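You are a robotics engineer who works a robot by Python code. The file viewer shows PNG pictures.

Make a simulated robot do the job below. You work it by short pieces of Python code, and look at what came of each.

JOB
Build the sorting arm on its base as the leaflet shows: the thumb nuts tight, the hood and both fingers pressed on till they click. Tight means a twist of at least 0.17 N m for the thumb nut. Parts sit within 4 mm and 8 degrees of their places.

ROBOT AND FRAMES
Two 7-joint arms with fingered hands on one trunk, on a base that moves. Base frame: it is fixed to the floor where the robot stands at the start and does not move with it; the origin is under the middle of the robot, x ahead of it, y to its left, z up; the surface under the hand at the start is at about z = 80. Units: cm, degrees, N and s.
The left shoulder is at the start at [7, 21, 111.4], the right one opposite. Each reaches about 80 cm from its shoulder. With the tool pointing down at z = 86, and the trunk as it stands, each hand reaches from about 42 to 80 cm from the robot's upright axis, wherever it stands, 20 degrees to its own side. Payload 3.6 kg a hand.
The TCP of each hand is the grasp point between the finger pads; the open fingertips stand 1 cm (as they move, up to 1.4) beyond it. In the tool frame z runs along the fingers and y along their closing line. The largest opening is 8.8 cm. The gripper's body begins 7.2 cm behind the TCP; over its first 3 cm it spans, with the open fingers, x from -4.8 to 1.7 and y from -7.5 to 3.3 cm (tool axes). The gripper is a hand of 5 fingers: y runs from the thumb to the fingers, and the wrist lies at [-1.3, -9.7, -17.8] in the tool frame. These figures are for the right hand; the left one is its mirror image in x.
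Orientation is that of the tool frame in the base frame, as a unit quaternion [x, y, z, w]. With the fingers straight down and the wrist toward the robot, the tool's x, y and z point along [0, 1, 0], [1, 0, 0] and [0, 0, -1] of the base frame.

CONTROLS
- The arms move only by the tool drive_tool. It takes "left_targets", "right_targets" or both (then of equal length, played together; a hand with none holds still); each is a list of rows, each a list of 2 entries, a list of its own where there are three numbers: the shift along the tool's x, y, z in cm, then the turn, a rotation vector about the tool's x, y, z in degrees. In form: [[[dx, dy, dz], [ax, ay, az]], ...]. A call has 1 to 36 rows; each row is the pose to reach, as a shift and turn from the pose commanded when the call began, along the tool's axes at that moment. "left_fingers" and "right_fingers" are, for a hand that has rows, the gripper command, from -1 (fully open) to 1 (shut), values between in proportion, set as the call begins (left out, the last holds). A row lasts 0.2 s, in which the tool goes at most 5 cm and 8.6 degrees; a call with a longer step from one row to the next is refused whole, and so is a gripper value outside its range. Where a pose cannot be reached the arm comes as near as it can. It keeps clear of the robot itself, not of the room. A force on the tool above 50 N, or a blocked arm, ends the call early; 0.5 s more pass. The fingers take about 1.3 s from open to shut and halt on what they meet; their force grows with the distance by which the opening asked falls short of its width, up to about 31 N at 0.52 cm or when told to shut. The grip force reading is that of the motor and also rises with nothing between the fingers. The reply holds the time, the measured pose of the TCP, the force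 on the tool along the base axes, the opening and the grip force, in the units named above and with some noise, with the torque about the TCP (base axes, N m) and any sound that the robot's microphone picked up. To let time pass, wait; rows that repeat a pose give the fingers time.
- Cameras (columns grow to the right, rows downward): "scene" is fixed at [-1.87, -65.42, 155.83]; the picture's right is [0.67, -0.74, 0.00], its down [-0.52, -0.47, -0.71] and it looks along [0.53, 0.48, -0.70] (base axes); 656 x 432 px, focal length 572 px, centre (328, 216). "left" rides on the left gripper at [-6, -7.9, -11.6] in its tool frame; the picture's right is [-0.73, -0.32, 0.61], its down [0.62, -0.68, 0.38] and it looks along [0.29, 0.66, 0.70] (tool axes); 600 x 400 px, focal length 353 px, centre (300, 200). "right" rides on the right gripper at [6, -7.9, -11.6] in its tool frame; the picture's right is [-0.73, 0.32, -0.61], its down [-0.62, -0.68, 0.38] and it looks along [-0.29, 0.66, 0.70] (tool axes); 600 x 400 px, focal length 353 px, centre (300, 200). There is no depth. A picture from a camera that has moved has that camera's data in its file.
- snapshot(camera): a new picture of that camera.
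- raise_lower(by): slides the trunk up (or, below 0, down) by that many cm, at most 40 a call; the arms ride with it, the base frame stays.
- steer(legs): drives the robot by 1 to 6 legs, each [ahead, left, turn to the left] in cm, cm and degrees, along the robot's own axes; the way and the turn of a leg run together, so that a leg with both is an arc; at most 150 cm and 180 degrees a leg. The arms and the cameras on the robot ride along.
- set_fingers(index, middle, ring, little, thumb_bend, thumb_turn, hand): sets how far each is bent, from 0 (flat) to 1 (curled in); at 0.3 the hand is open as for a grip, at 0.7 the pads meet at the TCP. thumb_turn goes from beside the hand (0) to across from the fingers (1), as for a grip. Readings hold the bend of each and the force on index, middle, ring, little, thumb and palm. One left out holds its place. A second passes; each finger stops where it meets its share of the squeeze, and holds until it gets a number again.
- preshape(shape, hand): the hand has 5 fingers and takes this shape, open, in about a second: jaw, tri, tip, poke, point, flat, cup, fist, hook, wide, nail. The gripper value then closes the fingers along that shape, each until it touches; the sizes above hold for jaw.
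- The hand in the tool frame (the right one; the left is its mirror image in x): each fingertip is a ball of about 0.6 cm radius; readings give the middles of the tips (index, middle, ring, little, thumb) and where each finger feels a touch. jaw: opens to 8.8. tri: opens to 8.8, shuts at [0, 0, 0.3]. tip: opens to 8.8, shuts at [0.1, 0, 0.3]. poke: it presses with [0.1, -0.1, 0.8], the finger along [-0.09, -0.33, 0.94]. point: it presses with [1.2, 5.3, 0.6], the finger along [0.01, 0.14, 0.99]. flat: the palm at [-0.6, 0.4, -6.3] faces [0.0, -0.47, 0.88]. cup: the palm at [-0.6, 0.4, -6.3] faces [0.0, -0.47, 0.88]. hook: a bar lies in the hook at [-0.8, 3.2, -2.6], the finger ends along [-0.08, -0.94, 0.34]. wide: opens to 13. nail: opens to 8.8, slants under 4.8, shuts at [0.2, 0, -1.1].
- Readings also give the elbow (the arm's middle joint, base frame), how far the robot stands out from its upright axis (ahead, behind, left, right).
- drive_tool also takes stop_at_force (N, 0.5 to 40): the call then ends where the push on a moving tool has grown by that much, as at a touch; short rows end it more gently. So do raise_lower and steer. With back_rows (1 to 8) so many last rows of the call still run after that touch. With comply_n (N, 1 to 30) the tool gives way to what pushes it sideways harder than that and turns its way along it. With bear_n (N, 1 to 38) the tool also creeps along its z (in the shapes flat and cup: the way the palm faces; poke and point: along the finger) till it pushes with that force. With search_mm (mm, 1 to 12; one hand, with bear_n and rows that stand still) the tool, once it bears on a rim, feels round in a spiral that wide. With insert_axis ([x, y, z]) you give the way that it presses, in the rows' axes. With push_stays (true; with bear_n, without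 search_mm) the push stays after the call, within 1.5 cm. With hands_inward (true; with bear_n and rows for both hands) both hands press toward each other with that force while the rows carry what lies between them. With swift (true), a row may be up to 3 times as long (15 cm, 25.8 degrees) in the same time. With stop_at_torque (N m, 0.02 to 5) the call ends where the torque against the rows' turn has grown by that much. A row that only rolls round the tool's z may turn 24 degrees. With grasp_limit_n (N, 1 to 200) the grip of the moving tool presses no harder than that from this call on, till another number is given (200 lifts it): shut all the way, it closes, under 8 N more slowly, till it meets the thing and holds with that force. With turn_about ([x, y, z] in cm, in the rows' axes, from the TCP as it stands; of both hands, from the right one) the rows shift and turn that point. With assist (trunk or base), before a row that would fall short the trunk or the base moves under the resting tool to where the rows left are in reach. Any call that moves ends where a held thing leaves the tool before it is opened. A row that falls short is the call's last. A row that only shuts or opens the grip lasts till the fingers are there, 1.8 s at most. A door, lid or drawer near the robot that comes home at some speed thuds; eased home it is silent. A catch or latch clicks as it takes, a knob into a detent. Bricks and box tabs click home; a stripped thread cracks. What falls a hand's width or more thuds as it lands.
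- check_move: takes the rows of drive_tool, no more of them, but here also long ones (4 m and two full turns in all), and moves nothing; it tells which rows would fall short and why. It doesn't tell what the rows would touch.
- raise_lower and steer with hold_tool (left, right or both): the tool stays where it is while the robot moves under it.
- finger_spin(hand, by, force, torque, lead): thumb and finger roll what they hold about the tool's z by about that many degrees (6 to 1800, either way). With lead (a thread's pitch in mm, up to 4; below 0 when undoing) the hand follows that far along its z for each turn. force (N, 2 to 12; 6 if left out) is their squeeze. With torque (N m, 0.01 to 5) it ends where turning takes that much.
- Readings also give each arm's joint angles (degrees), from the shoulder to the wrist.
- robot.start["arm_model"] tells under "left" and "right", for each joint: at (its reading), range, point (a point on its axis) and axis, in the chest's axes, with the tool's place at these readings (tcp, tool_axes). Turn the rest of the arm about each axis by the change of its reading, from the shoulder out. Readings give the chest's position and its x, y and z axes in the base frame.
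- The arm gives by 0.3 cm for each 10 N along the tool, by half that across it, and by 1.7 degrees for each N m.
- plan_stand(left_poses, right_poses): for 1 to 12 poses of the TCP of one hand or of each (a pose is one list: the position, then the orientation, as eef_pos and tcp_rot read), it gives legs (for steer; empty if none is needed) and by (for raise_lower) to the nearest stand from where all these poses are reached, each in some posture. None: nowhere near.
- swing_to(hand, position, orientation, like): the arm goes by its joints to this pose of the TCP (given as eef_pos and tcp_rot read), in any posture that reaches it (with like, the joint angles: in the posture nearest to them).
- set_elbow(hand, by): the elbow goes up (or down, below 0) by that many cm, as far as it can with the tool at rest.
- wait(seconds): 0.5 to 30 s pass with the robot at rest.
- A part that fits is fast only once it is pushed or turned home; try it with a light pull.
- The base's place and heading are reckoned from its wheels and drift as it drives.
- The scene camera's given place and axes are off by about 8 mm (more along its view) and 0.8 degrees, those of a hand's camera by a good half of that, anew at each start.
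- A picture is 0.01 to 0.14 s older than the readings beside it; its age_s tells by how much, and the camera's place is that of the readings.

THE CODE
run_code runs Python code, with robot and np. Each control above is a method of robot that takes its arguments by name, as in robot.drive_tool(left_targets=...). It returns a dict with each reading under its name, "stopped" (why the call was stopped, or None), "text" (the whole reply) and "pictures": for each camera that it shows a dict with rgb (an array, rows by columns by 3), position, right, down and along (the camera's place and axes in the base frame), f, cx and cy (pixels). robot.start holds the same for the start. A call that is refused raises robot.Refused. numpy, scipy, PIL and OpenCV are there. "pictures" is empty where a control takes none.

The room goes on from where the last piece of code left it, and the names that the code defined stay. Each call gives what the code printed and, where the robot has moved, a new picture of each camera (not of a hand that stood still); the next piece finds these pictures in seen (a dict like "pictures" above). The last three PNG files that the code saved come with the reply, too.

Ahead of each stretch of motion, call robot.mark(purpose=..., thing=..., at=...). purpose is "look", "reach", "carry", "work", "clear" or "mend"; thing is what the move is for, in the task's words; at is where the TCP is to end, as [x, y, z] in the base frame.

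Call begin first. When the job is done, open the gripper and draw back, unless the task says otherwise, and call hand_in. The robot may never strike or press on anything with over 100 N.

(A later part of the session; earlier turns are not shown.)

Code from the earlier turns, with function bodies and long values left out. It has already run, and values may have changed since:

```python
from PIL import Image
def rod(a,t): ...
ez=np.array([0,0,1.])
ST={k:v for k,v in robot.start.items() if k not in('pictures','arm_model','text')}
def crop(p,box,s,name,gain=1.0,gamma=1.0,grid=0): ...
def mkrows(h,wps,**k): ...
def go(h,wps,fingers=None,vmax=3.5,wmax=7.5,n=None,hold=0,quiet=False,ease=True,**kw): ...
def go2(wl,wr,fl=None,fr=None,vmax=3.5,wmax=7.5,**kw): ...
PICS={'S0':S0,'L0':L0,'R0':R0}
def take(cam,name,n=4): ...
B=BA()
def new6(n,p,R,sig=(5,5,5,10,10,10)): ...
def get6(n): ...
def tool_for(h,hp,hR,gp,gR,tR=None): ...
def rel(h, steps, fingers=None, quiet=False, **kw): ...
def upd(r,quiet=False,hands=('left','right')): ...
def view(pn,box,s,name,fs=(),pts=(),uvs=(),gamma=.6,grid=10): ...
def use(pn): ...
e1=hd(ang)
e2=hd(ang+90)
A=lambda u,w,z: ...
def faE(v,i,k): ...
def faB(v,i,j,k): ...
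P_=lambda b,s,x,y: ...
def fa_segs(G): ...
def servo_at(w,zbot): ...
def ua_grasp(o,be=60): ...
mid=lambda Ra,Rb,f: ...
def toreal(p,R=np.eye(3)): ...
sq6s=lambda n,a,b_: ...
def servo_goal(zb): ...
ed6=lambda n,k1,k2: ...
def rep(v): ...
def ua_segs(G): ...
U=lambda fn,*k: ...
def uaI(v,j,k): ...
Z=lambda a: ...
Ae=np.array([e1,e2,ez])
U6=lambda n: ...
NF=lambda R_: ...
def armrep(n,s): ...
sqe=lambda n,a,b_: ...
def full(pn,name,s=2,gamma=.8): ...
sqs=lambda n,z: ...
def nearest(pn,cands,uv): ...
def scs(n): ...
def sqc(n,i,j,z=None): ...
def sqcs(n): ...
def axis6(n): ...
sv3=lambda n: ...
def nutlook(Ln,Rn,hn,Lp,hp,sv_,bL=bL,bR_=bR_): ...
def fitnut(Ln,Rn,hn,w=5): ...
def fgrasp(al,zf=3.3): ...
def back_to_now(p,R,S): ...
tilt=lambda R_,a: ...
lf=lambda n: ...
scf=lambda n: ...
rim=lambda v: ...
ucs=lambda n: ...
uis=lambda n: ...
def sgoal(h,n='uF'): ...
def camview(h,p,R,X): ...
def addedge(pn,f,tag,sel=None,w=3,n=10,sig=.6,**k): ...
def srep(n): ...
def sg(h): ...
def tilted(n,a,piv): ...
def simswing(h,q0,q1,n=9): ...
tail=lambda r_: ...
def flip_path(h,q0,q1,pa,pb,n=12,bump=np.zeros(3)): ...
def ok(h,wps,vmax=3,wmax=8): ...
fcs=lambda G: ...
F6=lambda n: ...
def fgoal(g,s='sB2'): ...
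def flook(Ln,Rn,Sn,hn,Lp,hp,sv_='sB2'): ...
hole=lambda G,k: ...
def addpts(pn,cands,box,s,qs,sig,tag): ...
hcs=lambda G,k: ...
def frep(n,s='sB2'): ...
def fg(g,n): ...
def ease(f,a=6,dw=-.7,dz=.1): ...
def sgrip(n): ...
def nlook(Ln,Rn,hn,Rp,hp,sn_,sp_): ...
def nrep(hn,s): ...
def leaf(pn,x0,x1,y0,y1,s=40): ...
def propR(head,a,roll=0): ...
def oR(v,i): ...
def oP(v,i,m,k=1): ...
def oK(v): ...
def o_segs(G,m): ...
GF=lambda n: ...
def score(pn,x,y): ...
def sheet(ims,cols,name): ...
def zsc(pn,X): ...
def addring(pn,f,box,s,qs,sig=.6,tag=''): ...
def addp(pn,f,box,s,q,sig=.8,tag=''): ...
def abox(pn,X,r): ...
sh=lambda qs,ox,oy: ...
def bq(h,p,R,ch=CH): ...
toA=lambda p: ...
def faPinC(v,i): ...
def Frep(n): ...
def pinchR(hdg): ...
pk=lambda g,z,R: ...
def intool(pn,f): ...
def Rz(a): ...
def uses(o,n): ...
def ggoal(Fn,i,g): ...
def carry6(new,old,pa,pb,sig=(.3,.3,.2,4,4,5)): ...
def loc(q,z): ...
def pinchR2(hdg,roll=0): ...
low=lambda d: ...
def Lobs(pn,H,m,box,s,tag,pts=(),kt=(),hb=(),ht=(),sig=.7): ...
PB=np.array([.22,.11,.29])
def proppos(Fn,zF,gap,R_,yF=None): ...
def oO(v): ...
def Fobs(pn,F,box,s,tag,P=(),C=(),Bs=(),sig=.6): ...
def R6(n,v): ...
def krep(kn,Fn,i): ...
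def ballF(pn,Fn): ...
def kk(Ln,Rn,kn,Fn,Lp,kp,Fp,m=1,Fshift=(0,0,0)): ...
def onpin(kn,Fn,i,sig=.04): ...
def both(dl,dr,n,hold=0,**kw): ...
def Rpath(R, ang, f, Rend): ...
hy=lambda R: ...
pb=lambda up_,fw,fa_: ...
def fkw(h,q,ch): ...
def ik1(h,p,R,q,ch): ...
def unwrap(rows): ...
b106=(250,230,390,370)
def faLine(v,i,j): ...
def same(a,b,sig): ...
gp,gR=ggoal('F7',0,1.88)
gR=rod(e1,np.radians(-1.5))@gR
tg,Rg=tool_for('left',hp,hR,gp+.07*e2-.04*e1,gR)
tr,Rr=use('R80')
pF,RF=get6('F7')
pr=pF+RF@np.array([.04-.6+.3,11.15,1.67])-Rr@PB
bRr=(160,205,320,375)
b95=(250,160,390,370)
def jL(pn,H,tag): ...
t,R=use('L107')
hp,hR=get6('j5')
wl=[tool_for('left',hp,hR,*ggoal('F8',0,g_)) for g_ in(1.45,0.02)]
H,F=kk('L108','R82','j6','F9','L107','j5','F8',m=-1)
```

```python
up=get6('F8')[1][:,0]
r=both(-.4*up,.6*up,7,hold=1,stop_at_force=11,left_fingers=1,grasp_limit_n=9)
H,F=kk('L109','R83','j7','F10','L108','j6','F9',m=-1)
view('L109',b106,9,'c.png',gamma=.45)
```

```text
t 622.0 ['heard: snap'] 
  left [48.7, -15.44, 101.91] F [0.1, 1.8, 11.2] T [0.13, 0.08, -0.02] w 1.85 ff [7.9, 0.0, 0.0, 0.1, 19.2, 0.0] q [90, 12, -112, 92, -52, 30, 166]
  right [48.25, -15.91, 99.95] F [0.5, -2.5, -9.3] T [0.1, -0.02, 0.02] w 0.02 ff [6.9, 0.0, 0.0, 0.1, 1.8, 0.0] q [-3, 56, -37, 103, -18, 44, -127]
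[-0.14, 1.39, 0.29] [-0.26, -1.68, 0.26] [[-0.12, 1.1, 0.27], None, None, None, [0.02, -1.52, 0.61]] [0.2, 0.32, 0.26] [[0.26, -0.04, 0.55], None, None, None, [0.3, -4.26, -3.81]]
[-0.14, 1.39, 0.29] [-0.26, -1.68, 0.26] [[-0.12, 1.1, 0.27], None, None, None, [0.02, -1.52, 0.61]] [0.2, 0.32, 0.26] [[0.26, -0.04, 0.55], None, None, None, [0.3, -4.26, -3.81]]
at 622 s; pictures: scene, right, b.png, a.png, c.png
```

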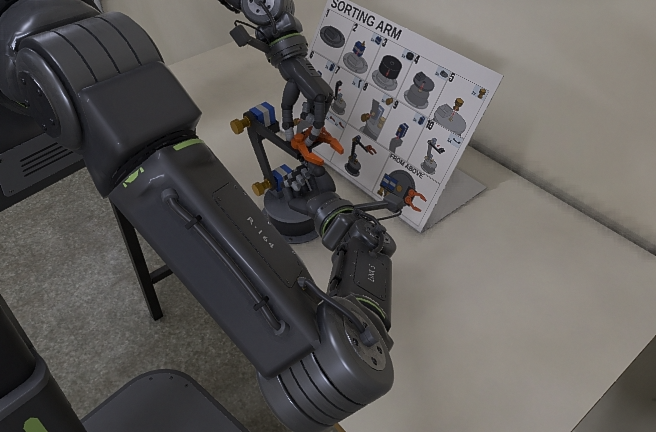

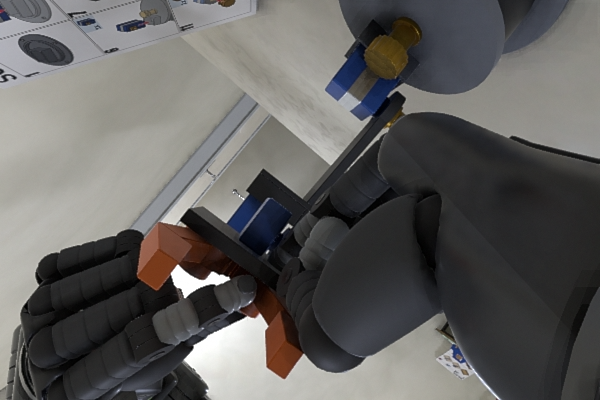

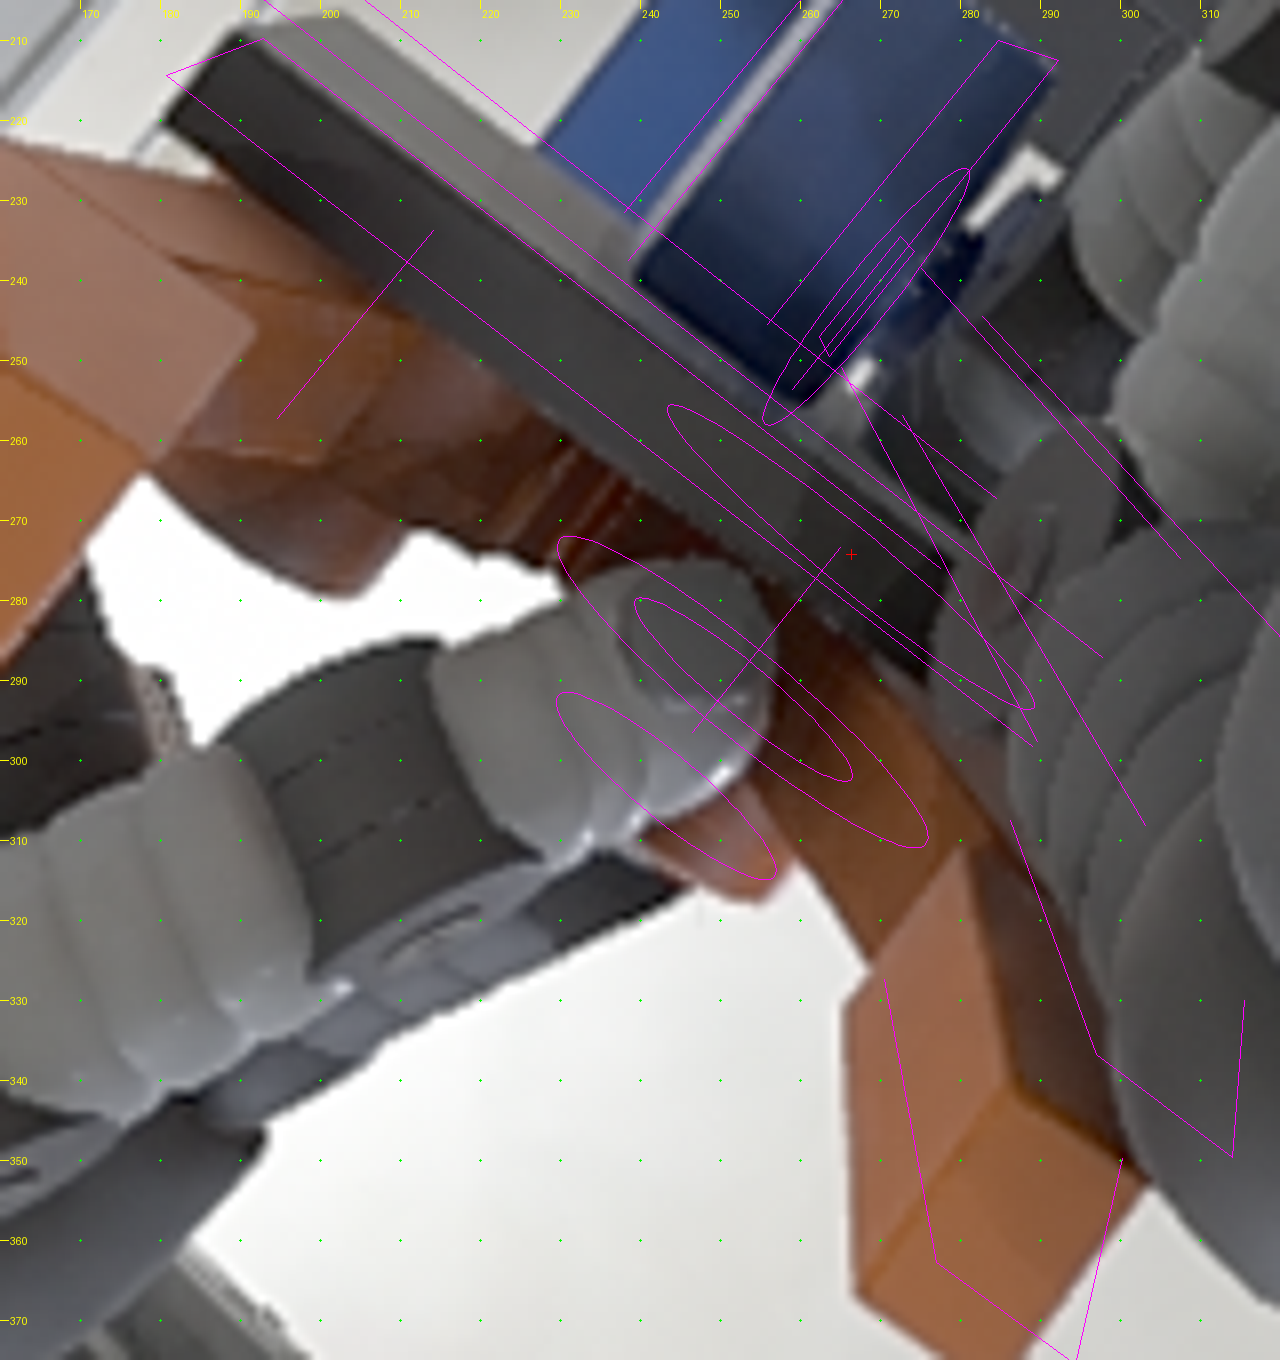

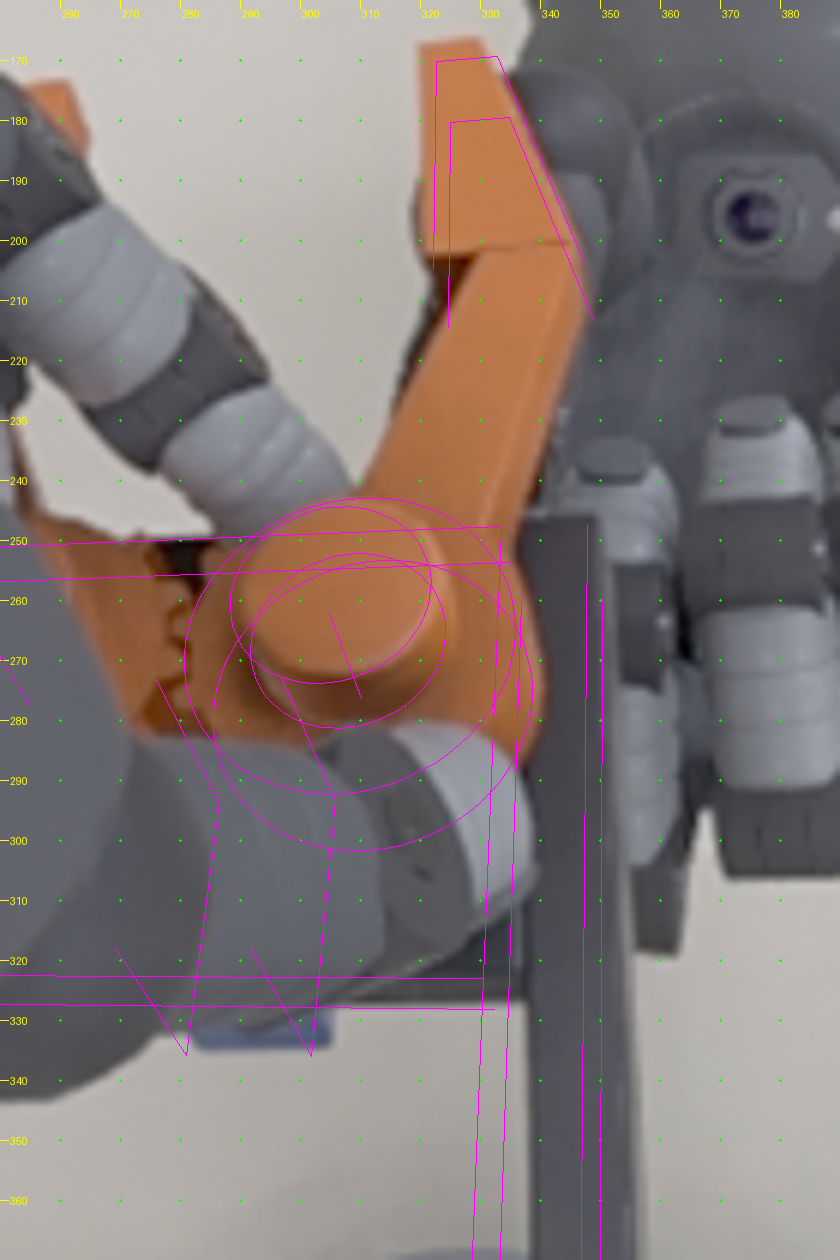

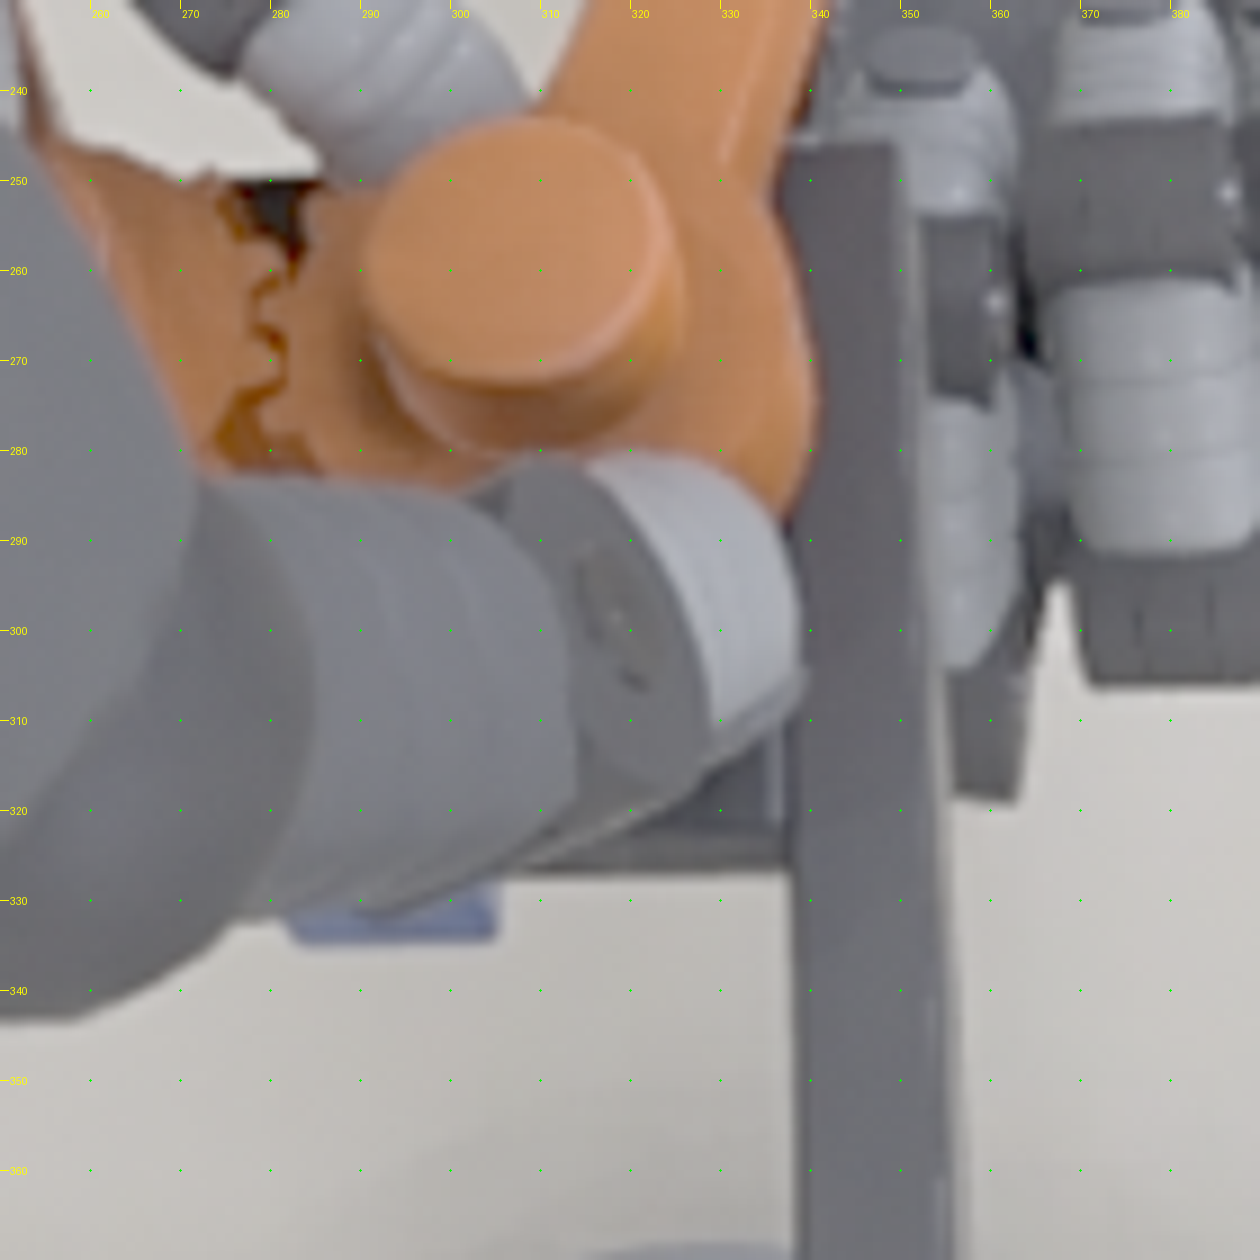

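```python
r=both(.5*up,-1.5*up,5)
H,F=kk('L110','R84','j8','F11','L108','j6','F9',m=-1,Fshift=(0,0,.1))
take('scene','S34');sheet([crop(PICS[n],(220,90,360,250),4,None,gamma=.6,grid=20) for n in('S32','S34')],2,'c.png')
```

```text
t 623.7 [] 
  left [48.53, -15.46, 101.94] F [0.1, -0.5, 0.6] T [0.0, 0.01, 0.03] w 1.78 ff [7.3, 0.1, 0.0, 0.0, 8.7, 0.0] q [91, 12, -112, 93, -52, 30, 166]
  right [48.19, -15.66, 98.63] F [-0.8, 0.2, -0.1] T [0.02, -0.01, -0.06] w 0.02 ff [0.0, 0.0, 0.1, 0.1, 0.1, 0.0] q [-3, 54, -38, 101, -19, 45, -127]
[-0.01, 1.38, 0.3] [0.02, -1.59, 0.27] [[0.01, 1.09, 0.23], None, None, None, [0.11, -1.31, 0.44]] [0.13, -0.02, 0.2] None
[-0.01, 1.38, 0.3] [0.02, -1.59, 0.27] [[0.01, 1.09, 0.23], None, None, None, [0.11, -1.31, 0.44]] [0.13, -0.02, 0.2] [[0.26, -0.04, 0.55], None, None, None, [0.3, -4.26, -3.81]]
at 624 s; pictures: scene, right, b.png, a.png, c.png
```

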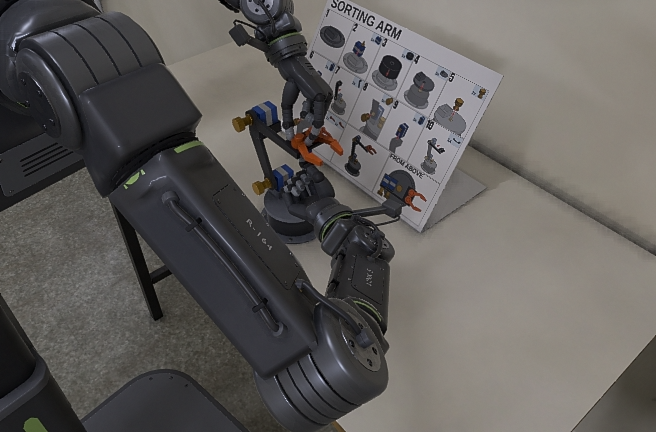

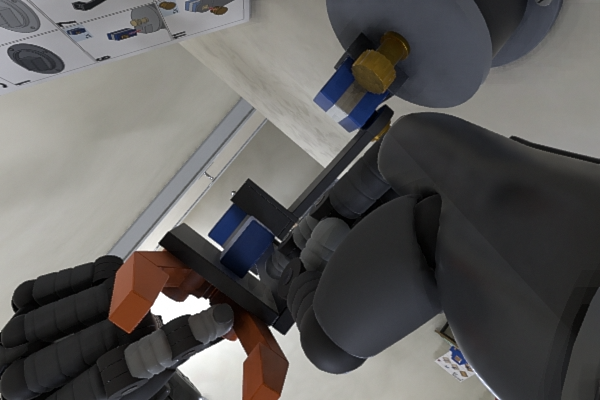

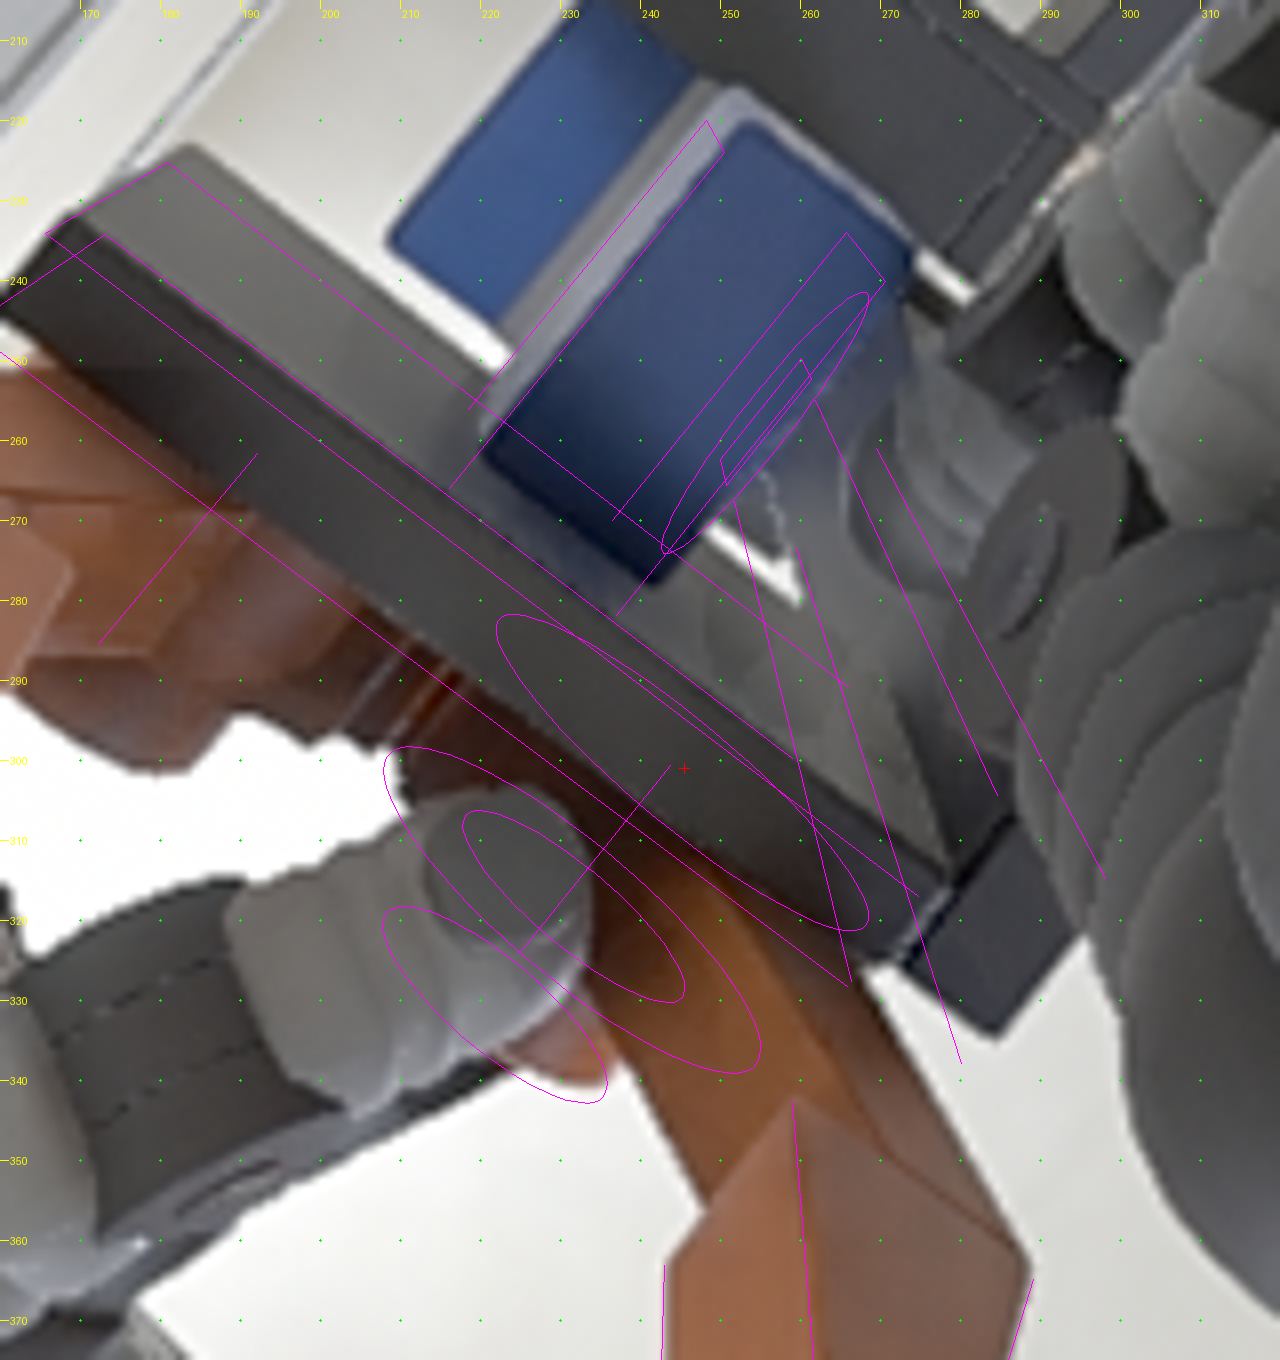

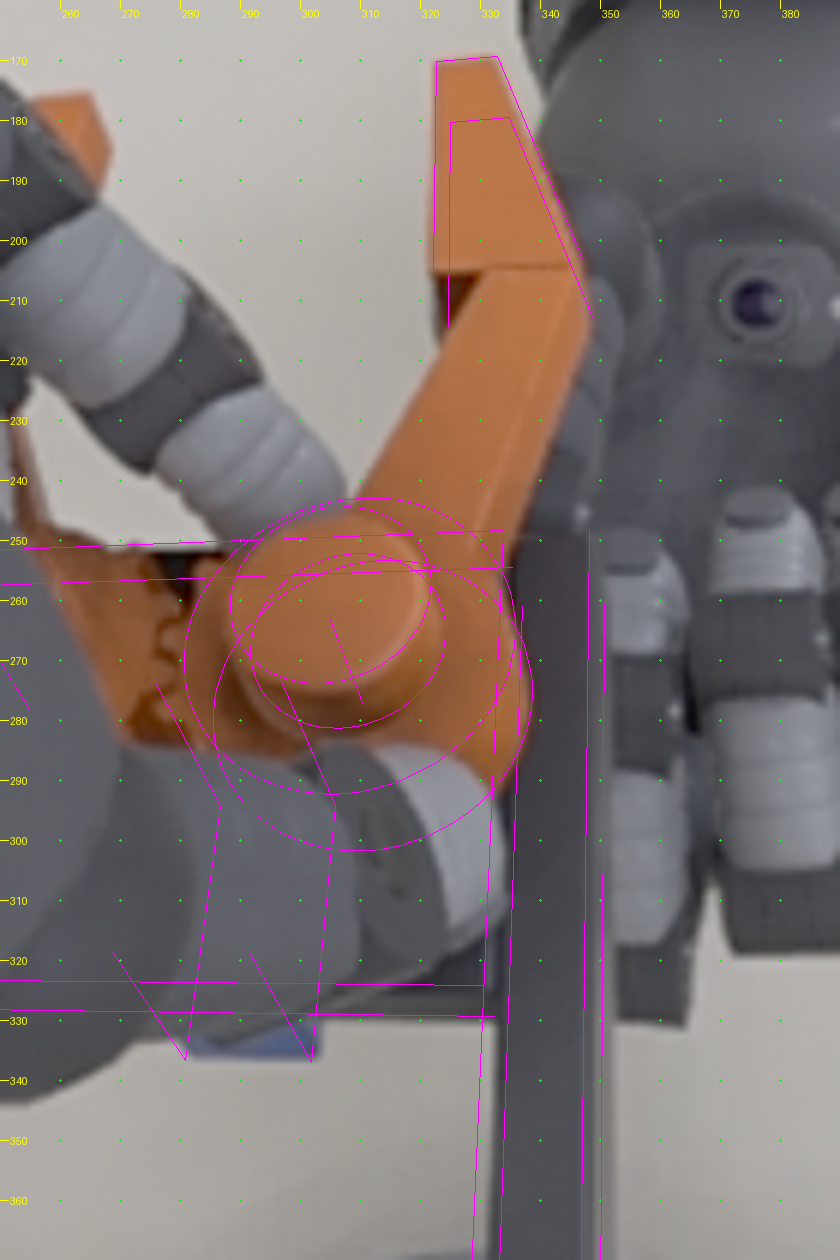

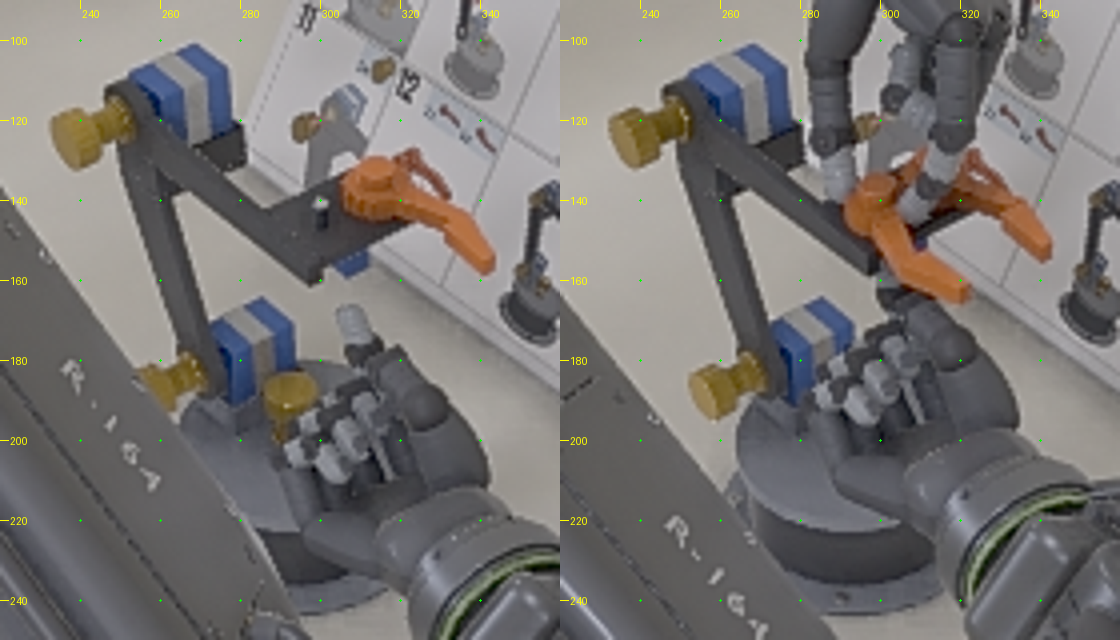

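```python
t,R=use('L110');tr,Rr=use('R84')
wl=[(t+3*ez,R),(t+np.array([-2,3,8.]),R),(t+np.array([-4,7,12.]),R)]
wr=[(tr-1.8*ez-2.0*e2,Rr),(tr-2.8*ez-6*e2-1*e1,Rr),(tr-2*ez-14*e2-5*e1,Rr)]
a,b=ok('left',wl),ok('right',wr);print(a,'|',b,camview('left',*wl[-1],A(0,-3,100)),camview('right',*wr[-1],A(0,0,94)))
if 'every' in a and 'every' in b:
    robot.mark(purpose='clear',thing='sorting arm',at=wl[-1][0].round(1).tolist())
    rel('left',[[0,0,-.1],[0,0,-.15],[0,0,-.15]],fingers=.2)
    use('L110');use('R84');ST['left_eef_pos']=(t-.15*ez).tolist()
    go2(wl,wr,vmax=2.5)
    upd(robot.preshape(shape='jaw',hand='left'),hands=('left',));upd(robot.preshape(shape='jaw',hand='right'),hands=('right',))
    take('left','L111');take('right','R85');take('scene','S35')
    for n,f in(('L111','a.png'),('R85','b.png')): full(n,f,gamma=.65)
    crop(PICS['S35'],(210,80,370,260),7,'c.png',gamma=.6,grid=20)
```

```text
every row is in reach | every row is in reach (array([267., 308.]), np.float64(29.5), array([ 42.75,  -0.13, 126.71])) (array([227., 161.]), np.float64(33.4), array([ 43.02, -44.09,  95.63]))
t 625.0 [] 
  left [48.62, -15.47, 101.88] F [0.0, 0.2, -0.5] T [0.0, 0.02, -0.01] w 3.27 ff [0.1, 0.1, 0.1, 0.0, 0.0, 0.0] q [90, 12, -112, 92, -52, 30, 166]
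t 627.2 [] 
  left [44.65, -8.43, 113.97] F [-0.1, 0.4, 0.4] T [0.02, -0.01, -0.01] w 3.45 ff [0.0, 0.1, 0.0, 0.0, 0.0, 0.0] q [118, 24, -121, 115, -28, 27, 159]
  right [41.3, -28.95, 96.48] F [-0.7, 0.2, -0.5] T [0.0, 0.01, 0.01] w 0.02 ff [0.1, 0.0, 0.0, 0.0, 0.0, 0.0] q [-20, 66, -28, 90, -7, 68, -141]
t 628.1 [] 
  left [44.62, -8.44, 113.96] F [-0.6, 1.1, 0.1] T [0.01, 0.0, -0.01] w 7.86 ff [0.0, 0.0, 0.0, 0.1, 0.0, 0.0] q [118, 24, -121, 115, -28, 27, 159]
t 629.1 [] 
  right [41.27, -28.95, 96.48] F [-1.0, -0.4, -0.1] T [0.01, -0.01, 0.01] w 7.78 ff [0.1, 0.0, 0.0, 0.0, 0.0, 0.1] q [-20, 66, -28, 90, -7, 68, -141]
at 630 s; pictures: scene, right, left, a.png, b.png, c.png
```

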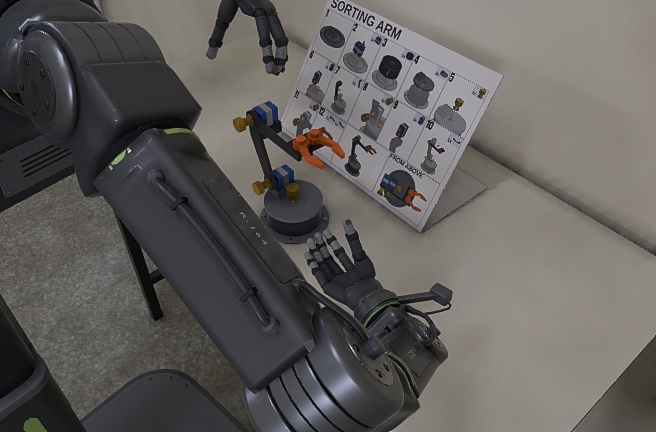

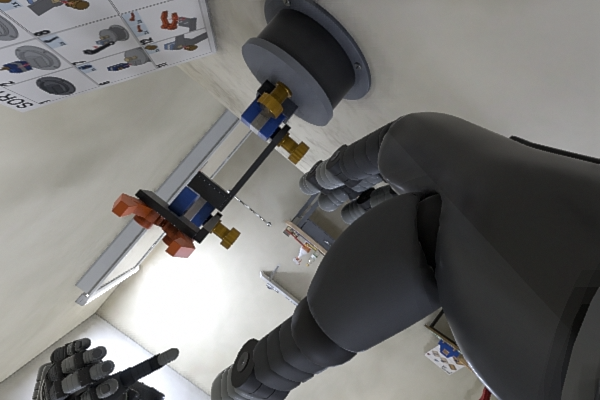

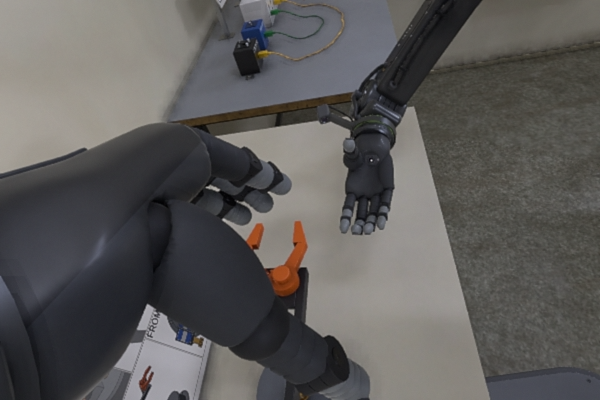

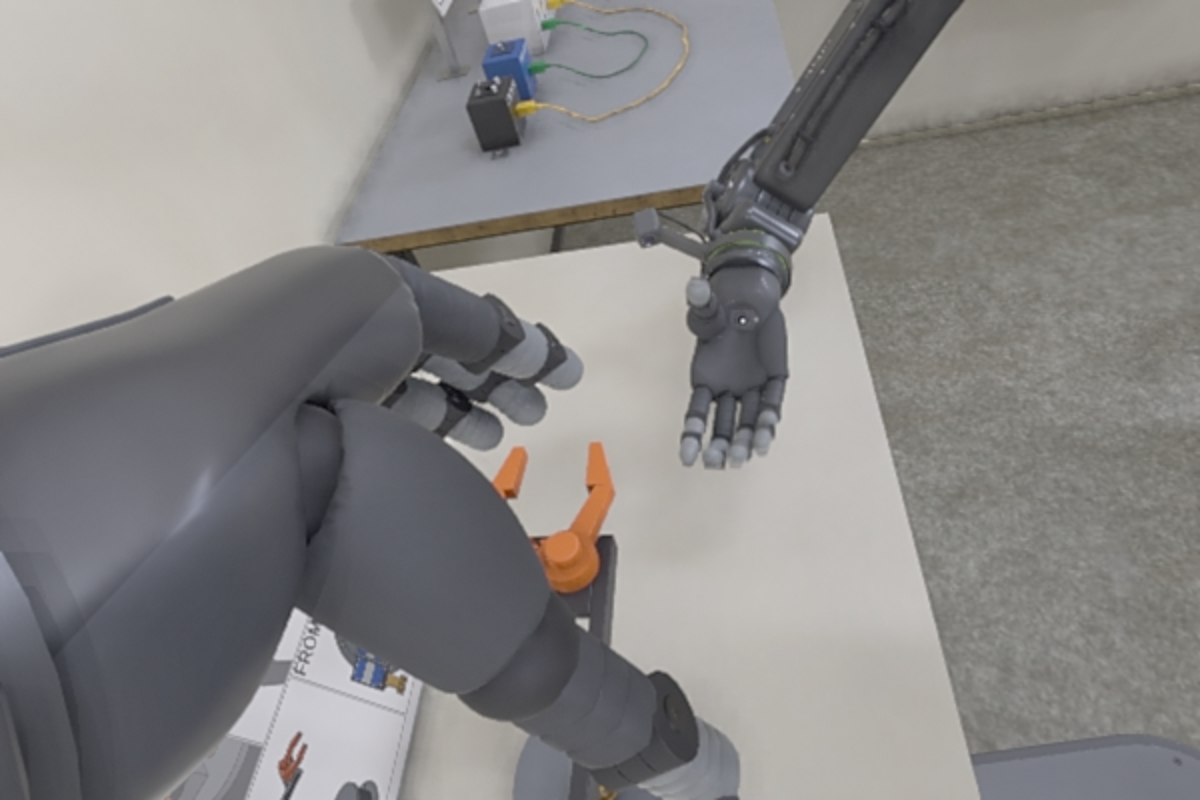

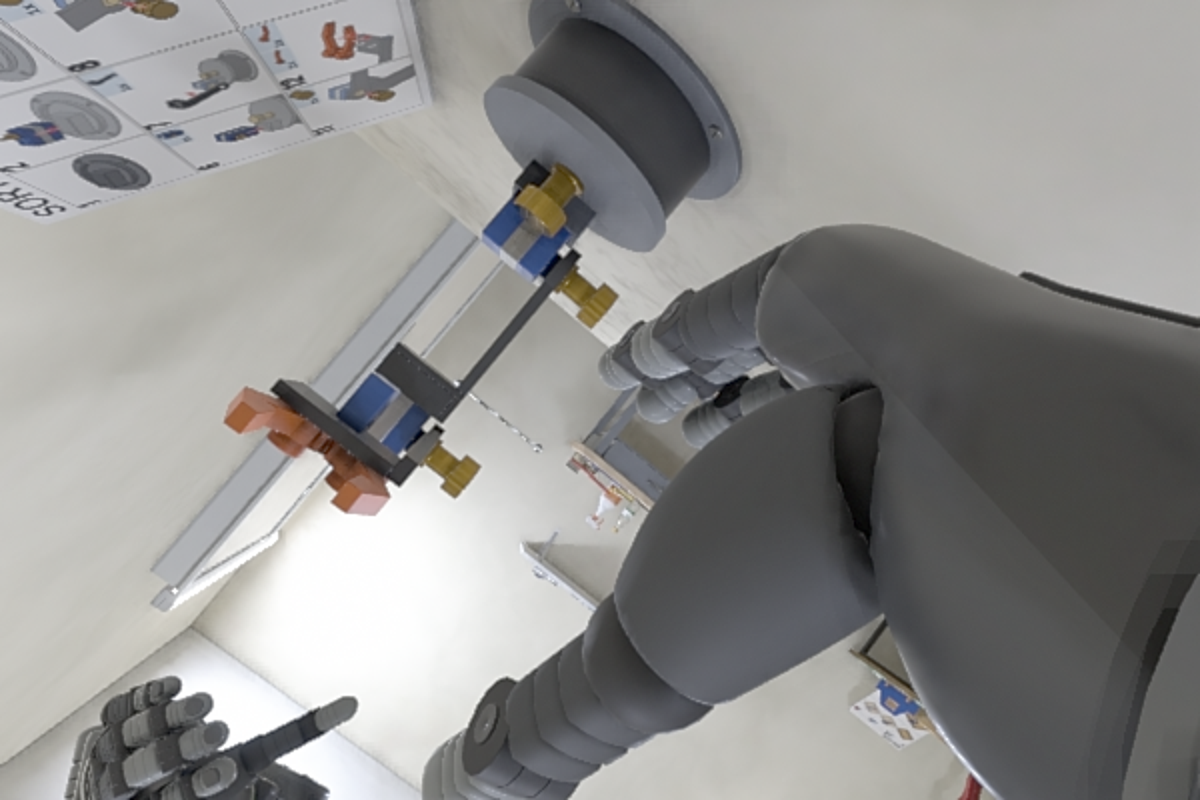

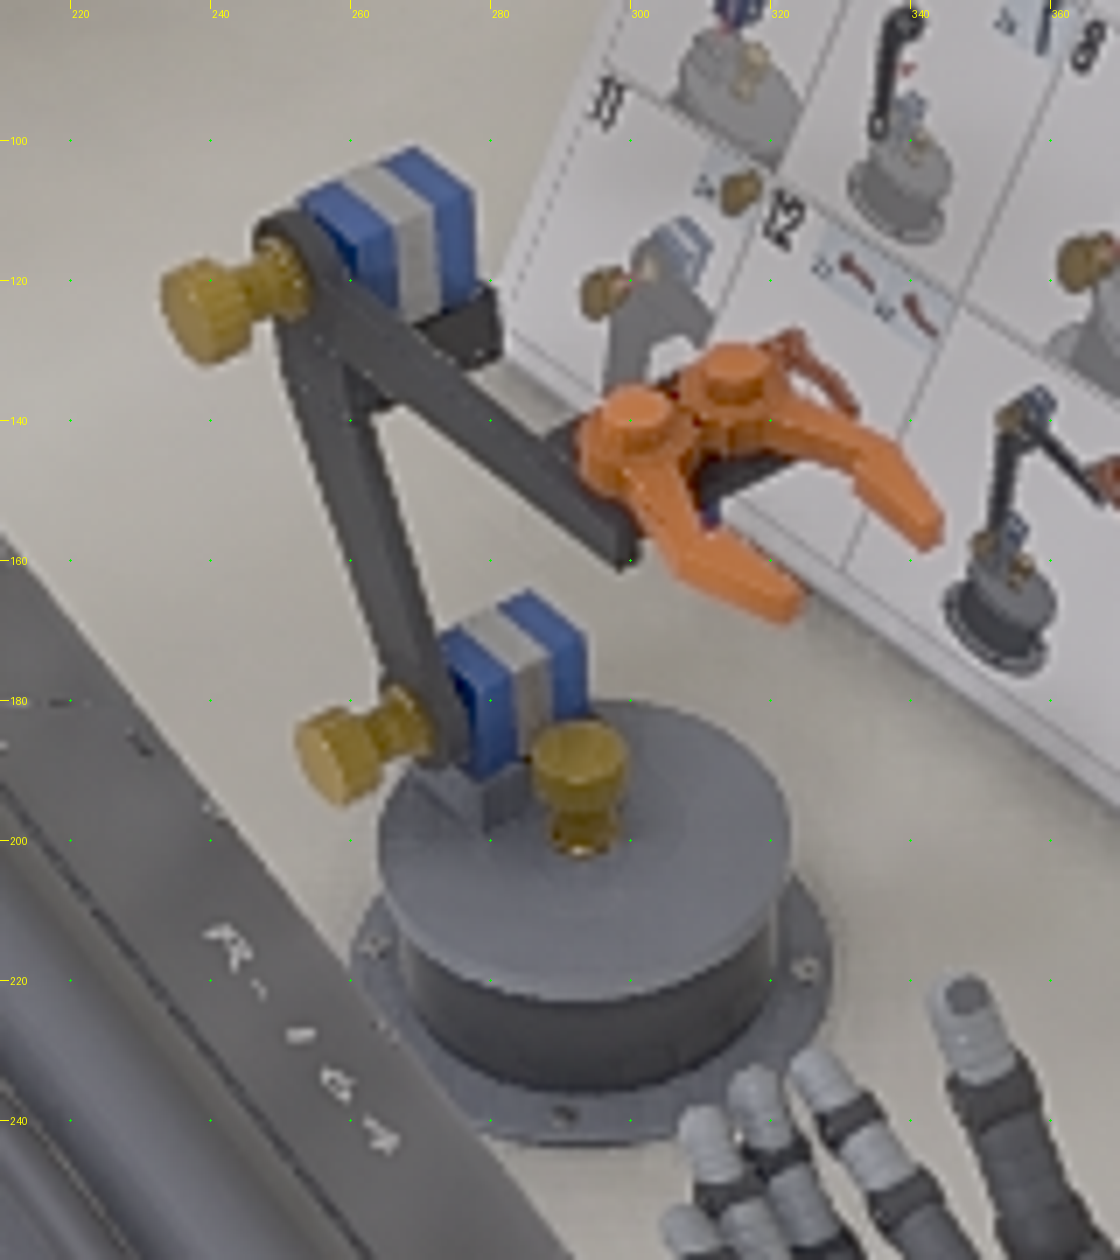

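```python
upd(robot.wait(seconds=3),quiet=True);take('scene','S36');take('right','R86');take('left','L112')
p,R=get6('F7');new6('FZ',p,R,sig=(.4,.4,.4,3,3,3));F=F6('FZ')
for n,i in(('kZ',1),('jZ',0)): p,R=ggoal('F7',i,.05);new6(n,p,R,sig=(.4,.4,.4,3,3,8))
K=F6('kZ');J=F6('jZ')
print([k for k in B.v if k.startswith('sA')])
bZ=(100,60,330,270);view('R86',bZ,6,'b.png',fs=fa_segs(F)+o_segs(K,1)+o_segs(J,-1)+sv3('sB4')+sv3('sA5'),gamma=.5)
view('L112',(230,205,330,325),10,'a.png',fs=fa_segs(F)+o_segs(K,1)+o_segs(J,-1))
d=np.abs(PICS['S36']['rgb']-PICS['S35']['rgb'])[95:250,228:350].max(2);print('change in 3 s',np.percentile(d,[50,99,100]))
S0=robot.start['pictures']['scene']['rgb'].astype(float)
ims=[Image.fromarray(S0.astype(np.uint8)),Image.fromarray(PICS['S36']['rgb'].astype(np.uint8)),Image.fromarray(np.clip(4*np.abs(S0/S0[100:150,520:600].mean((0,1))*PICS['S36']['rgb'][100:150,520:600].mean((0,1))-PICS['S36']['rgb']),0,255).astype(np.uint8)),view('S36',(215,90,379,198),4,None,fs=fa_segs(F)+o_segs(K,1)+o_segs(J,-1)+sv3('sB4')+sv3('sA5'))]
sheet(ims,2,'c.png')
```

```text
['sA', 'sA2', 'sA3', 'sA4', 'sA5']
change in 3 s [ 0.5   1.75 10.75]
at 637 s; pictures: scene, b.png, a.png, c.png
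```

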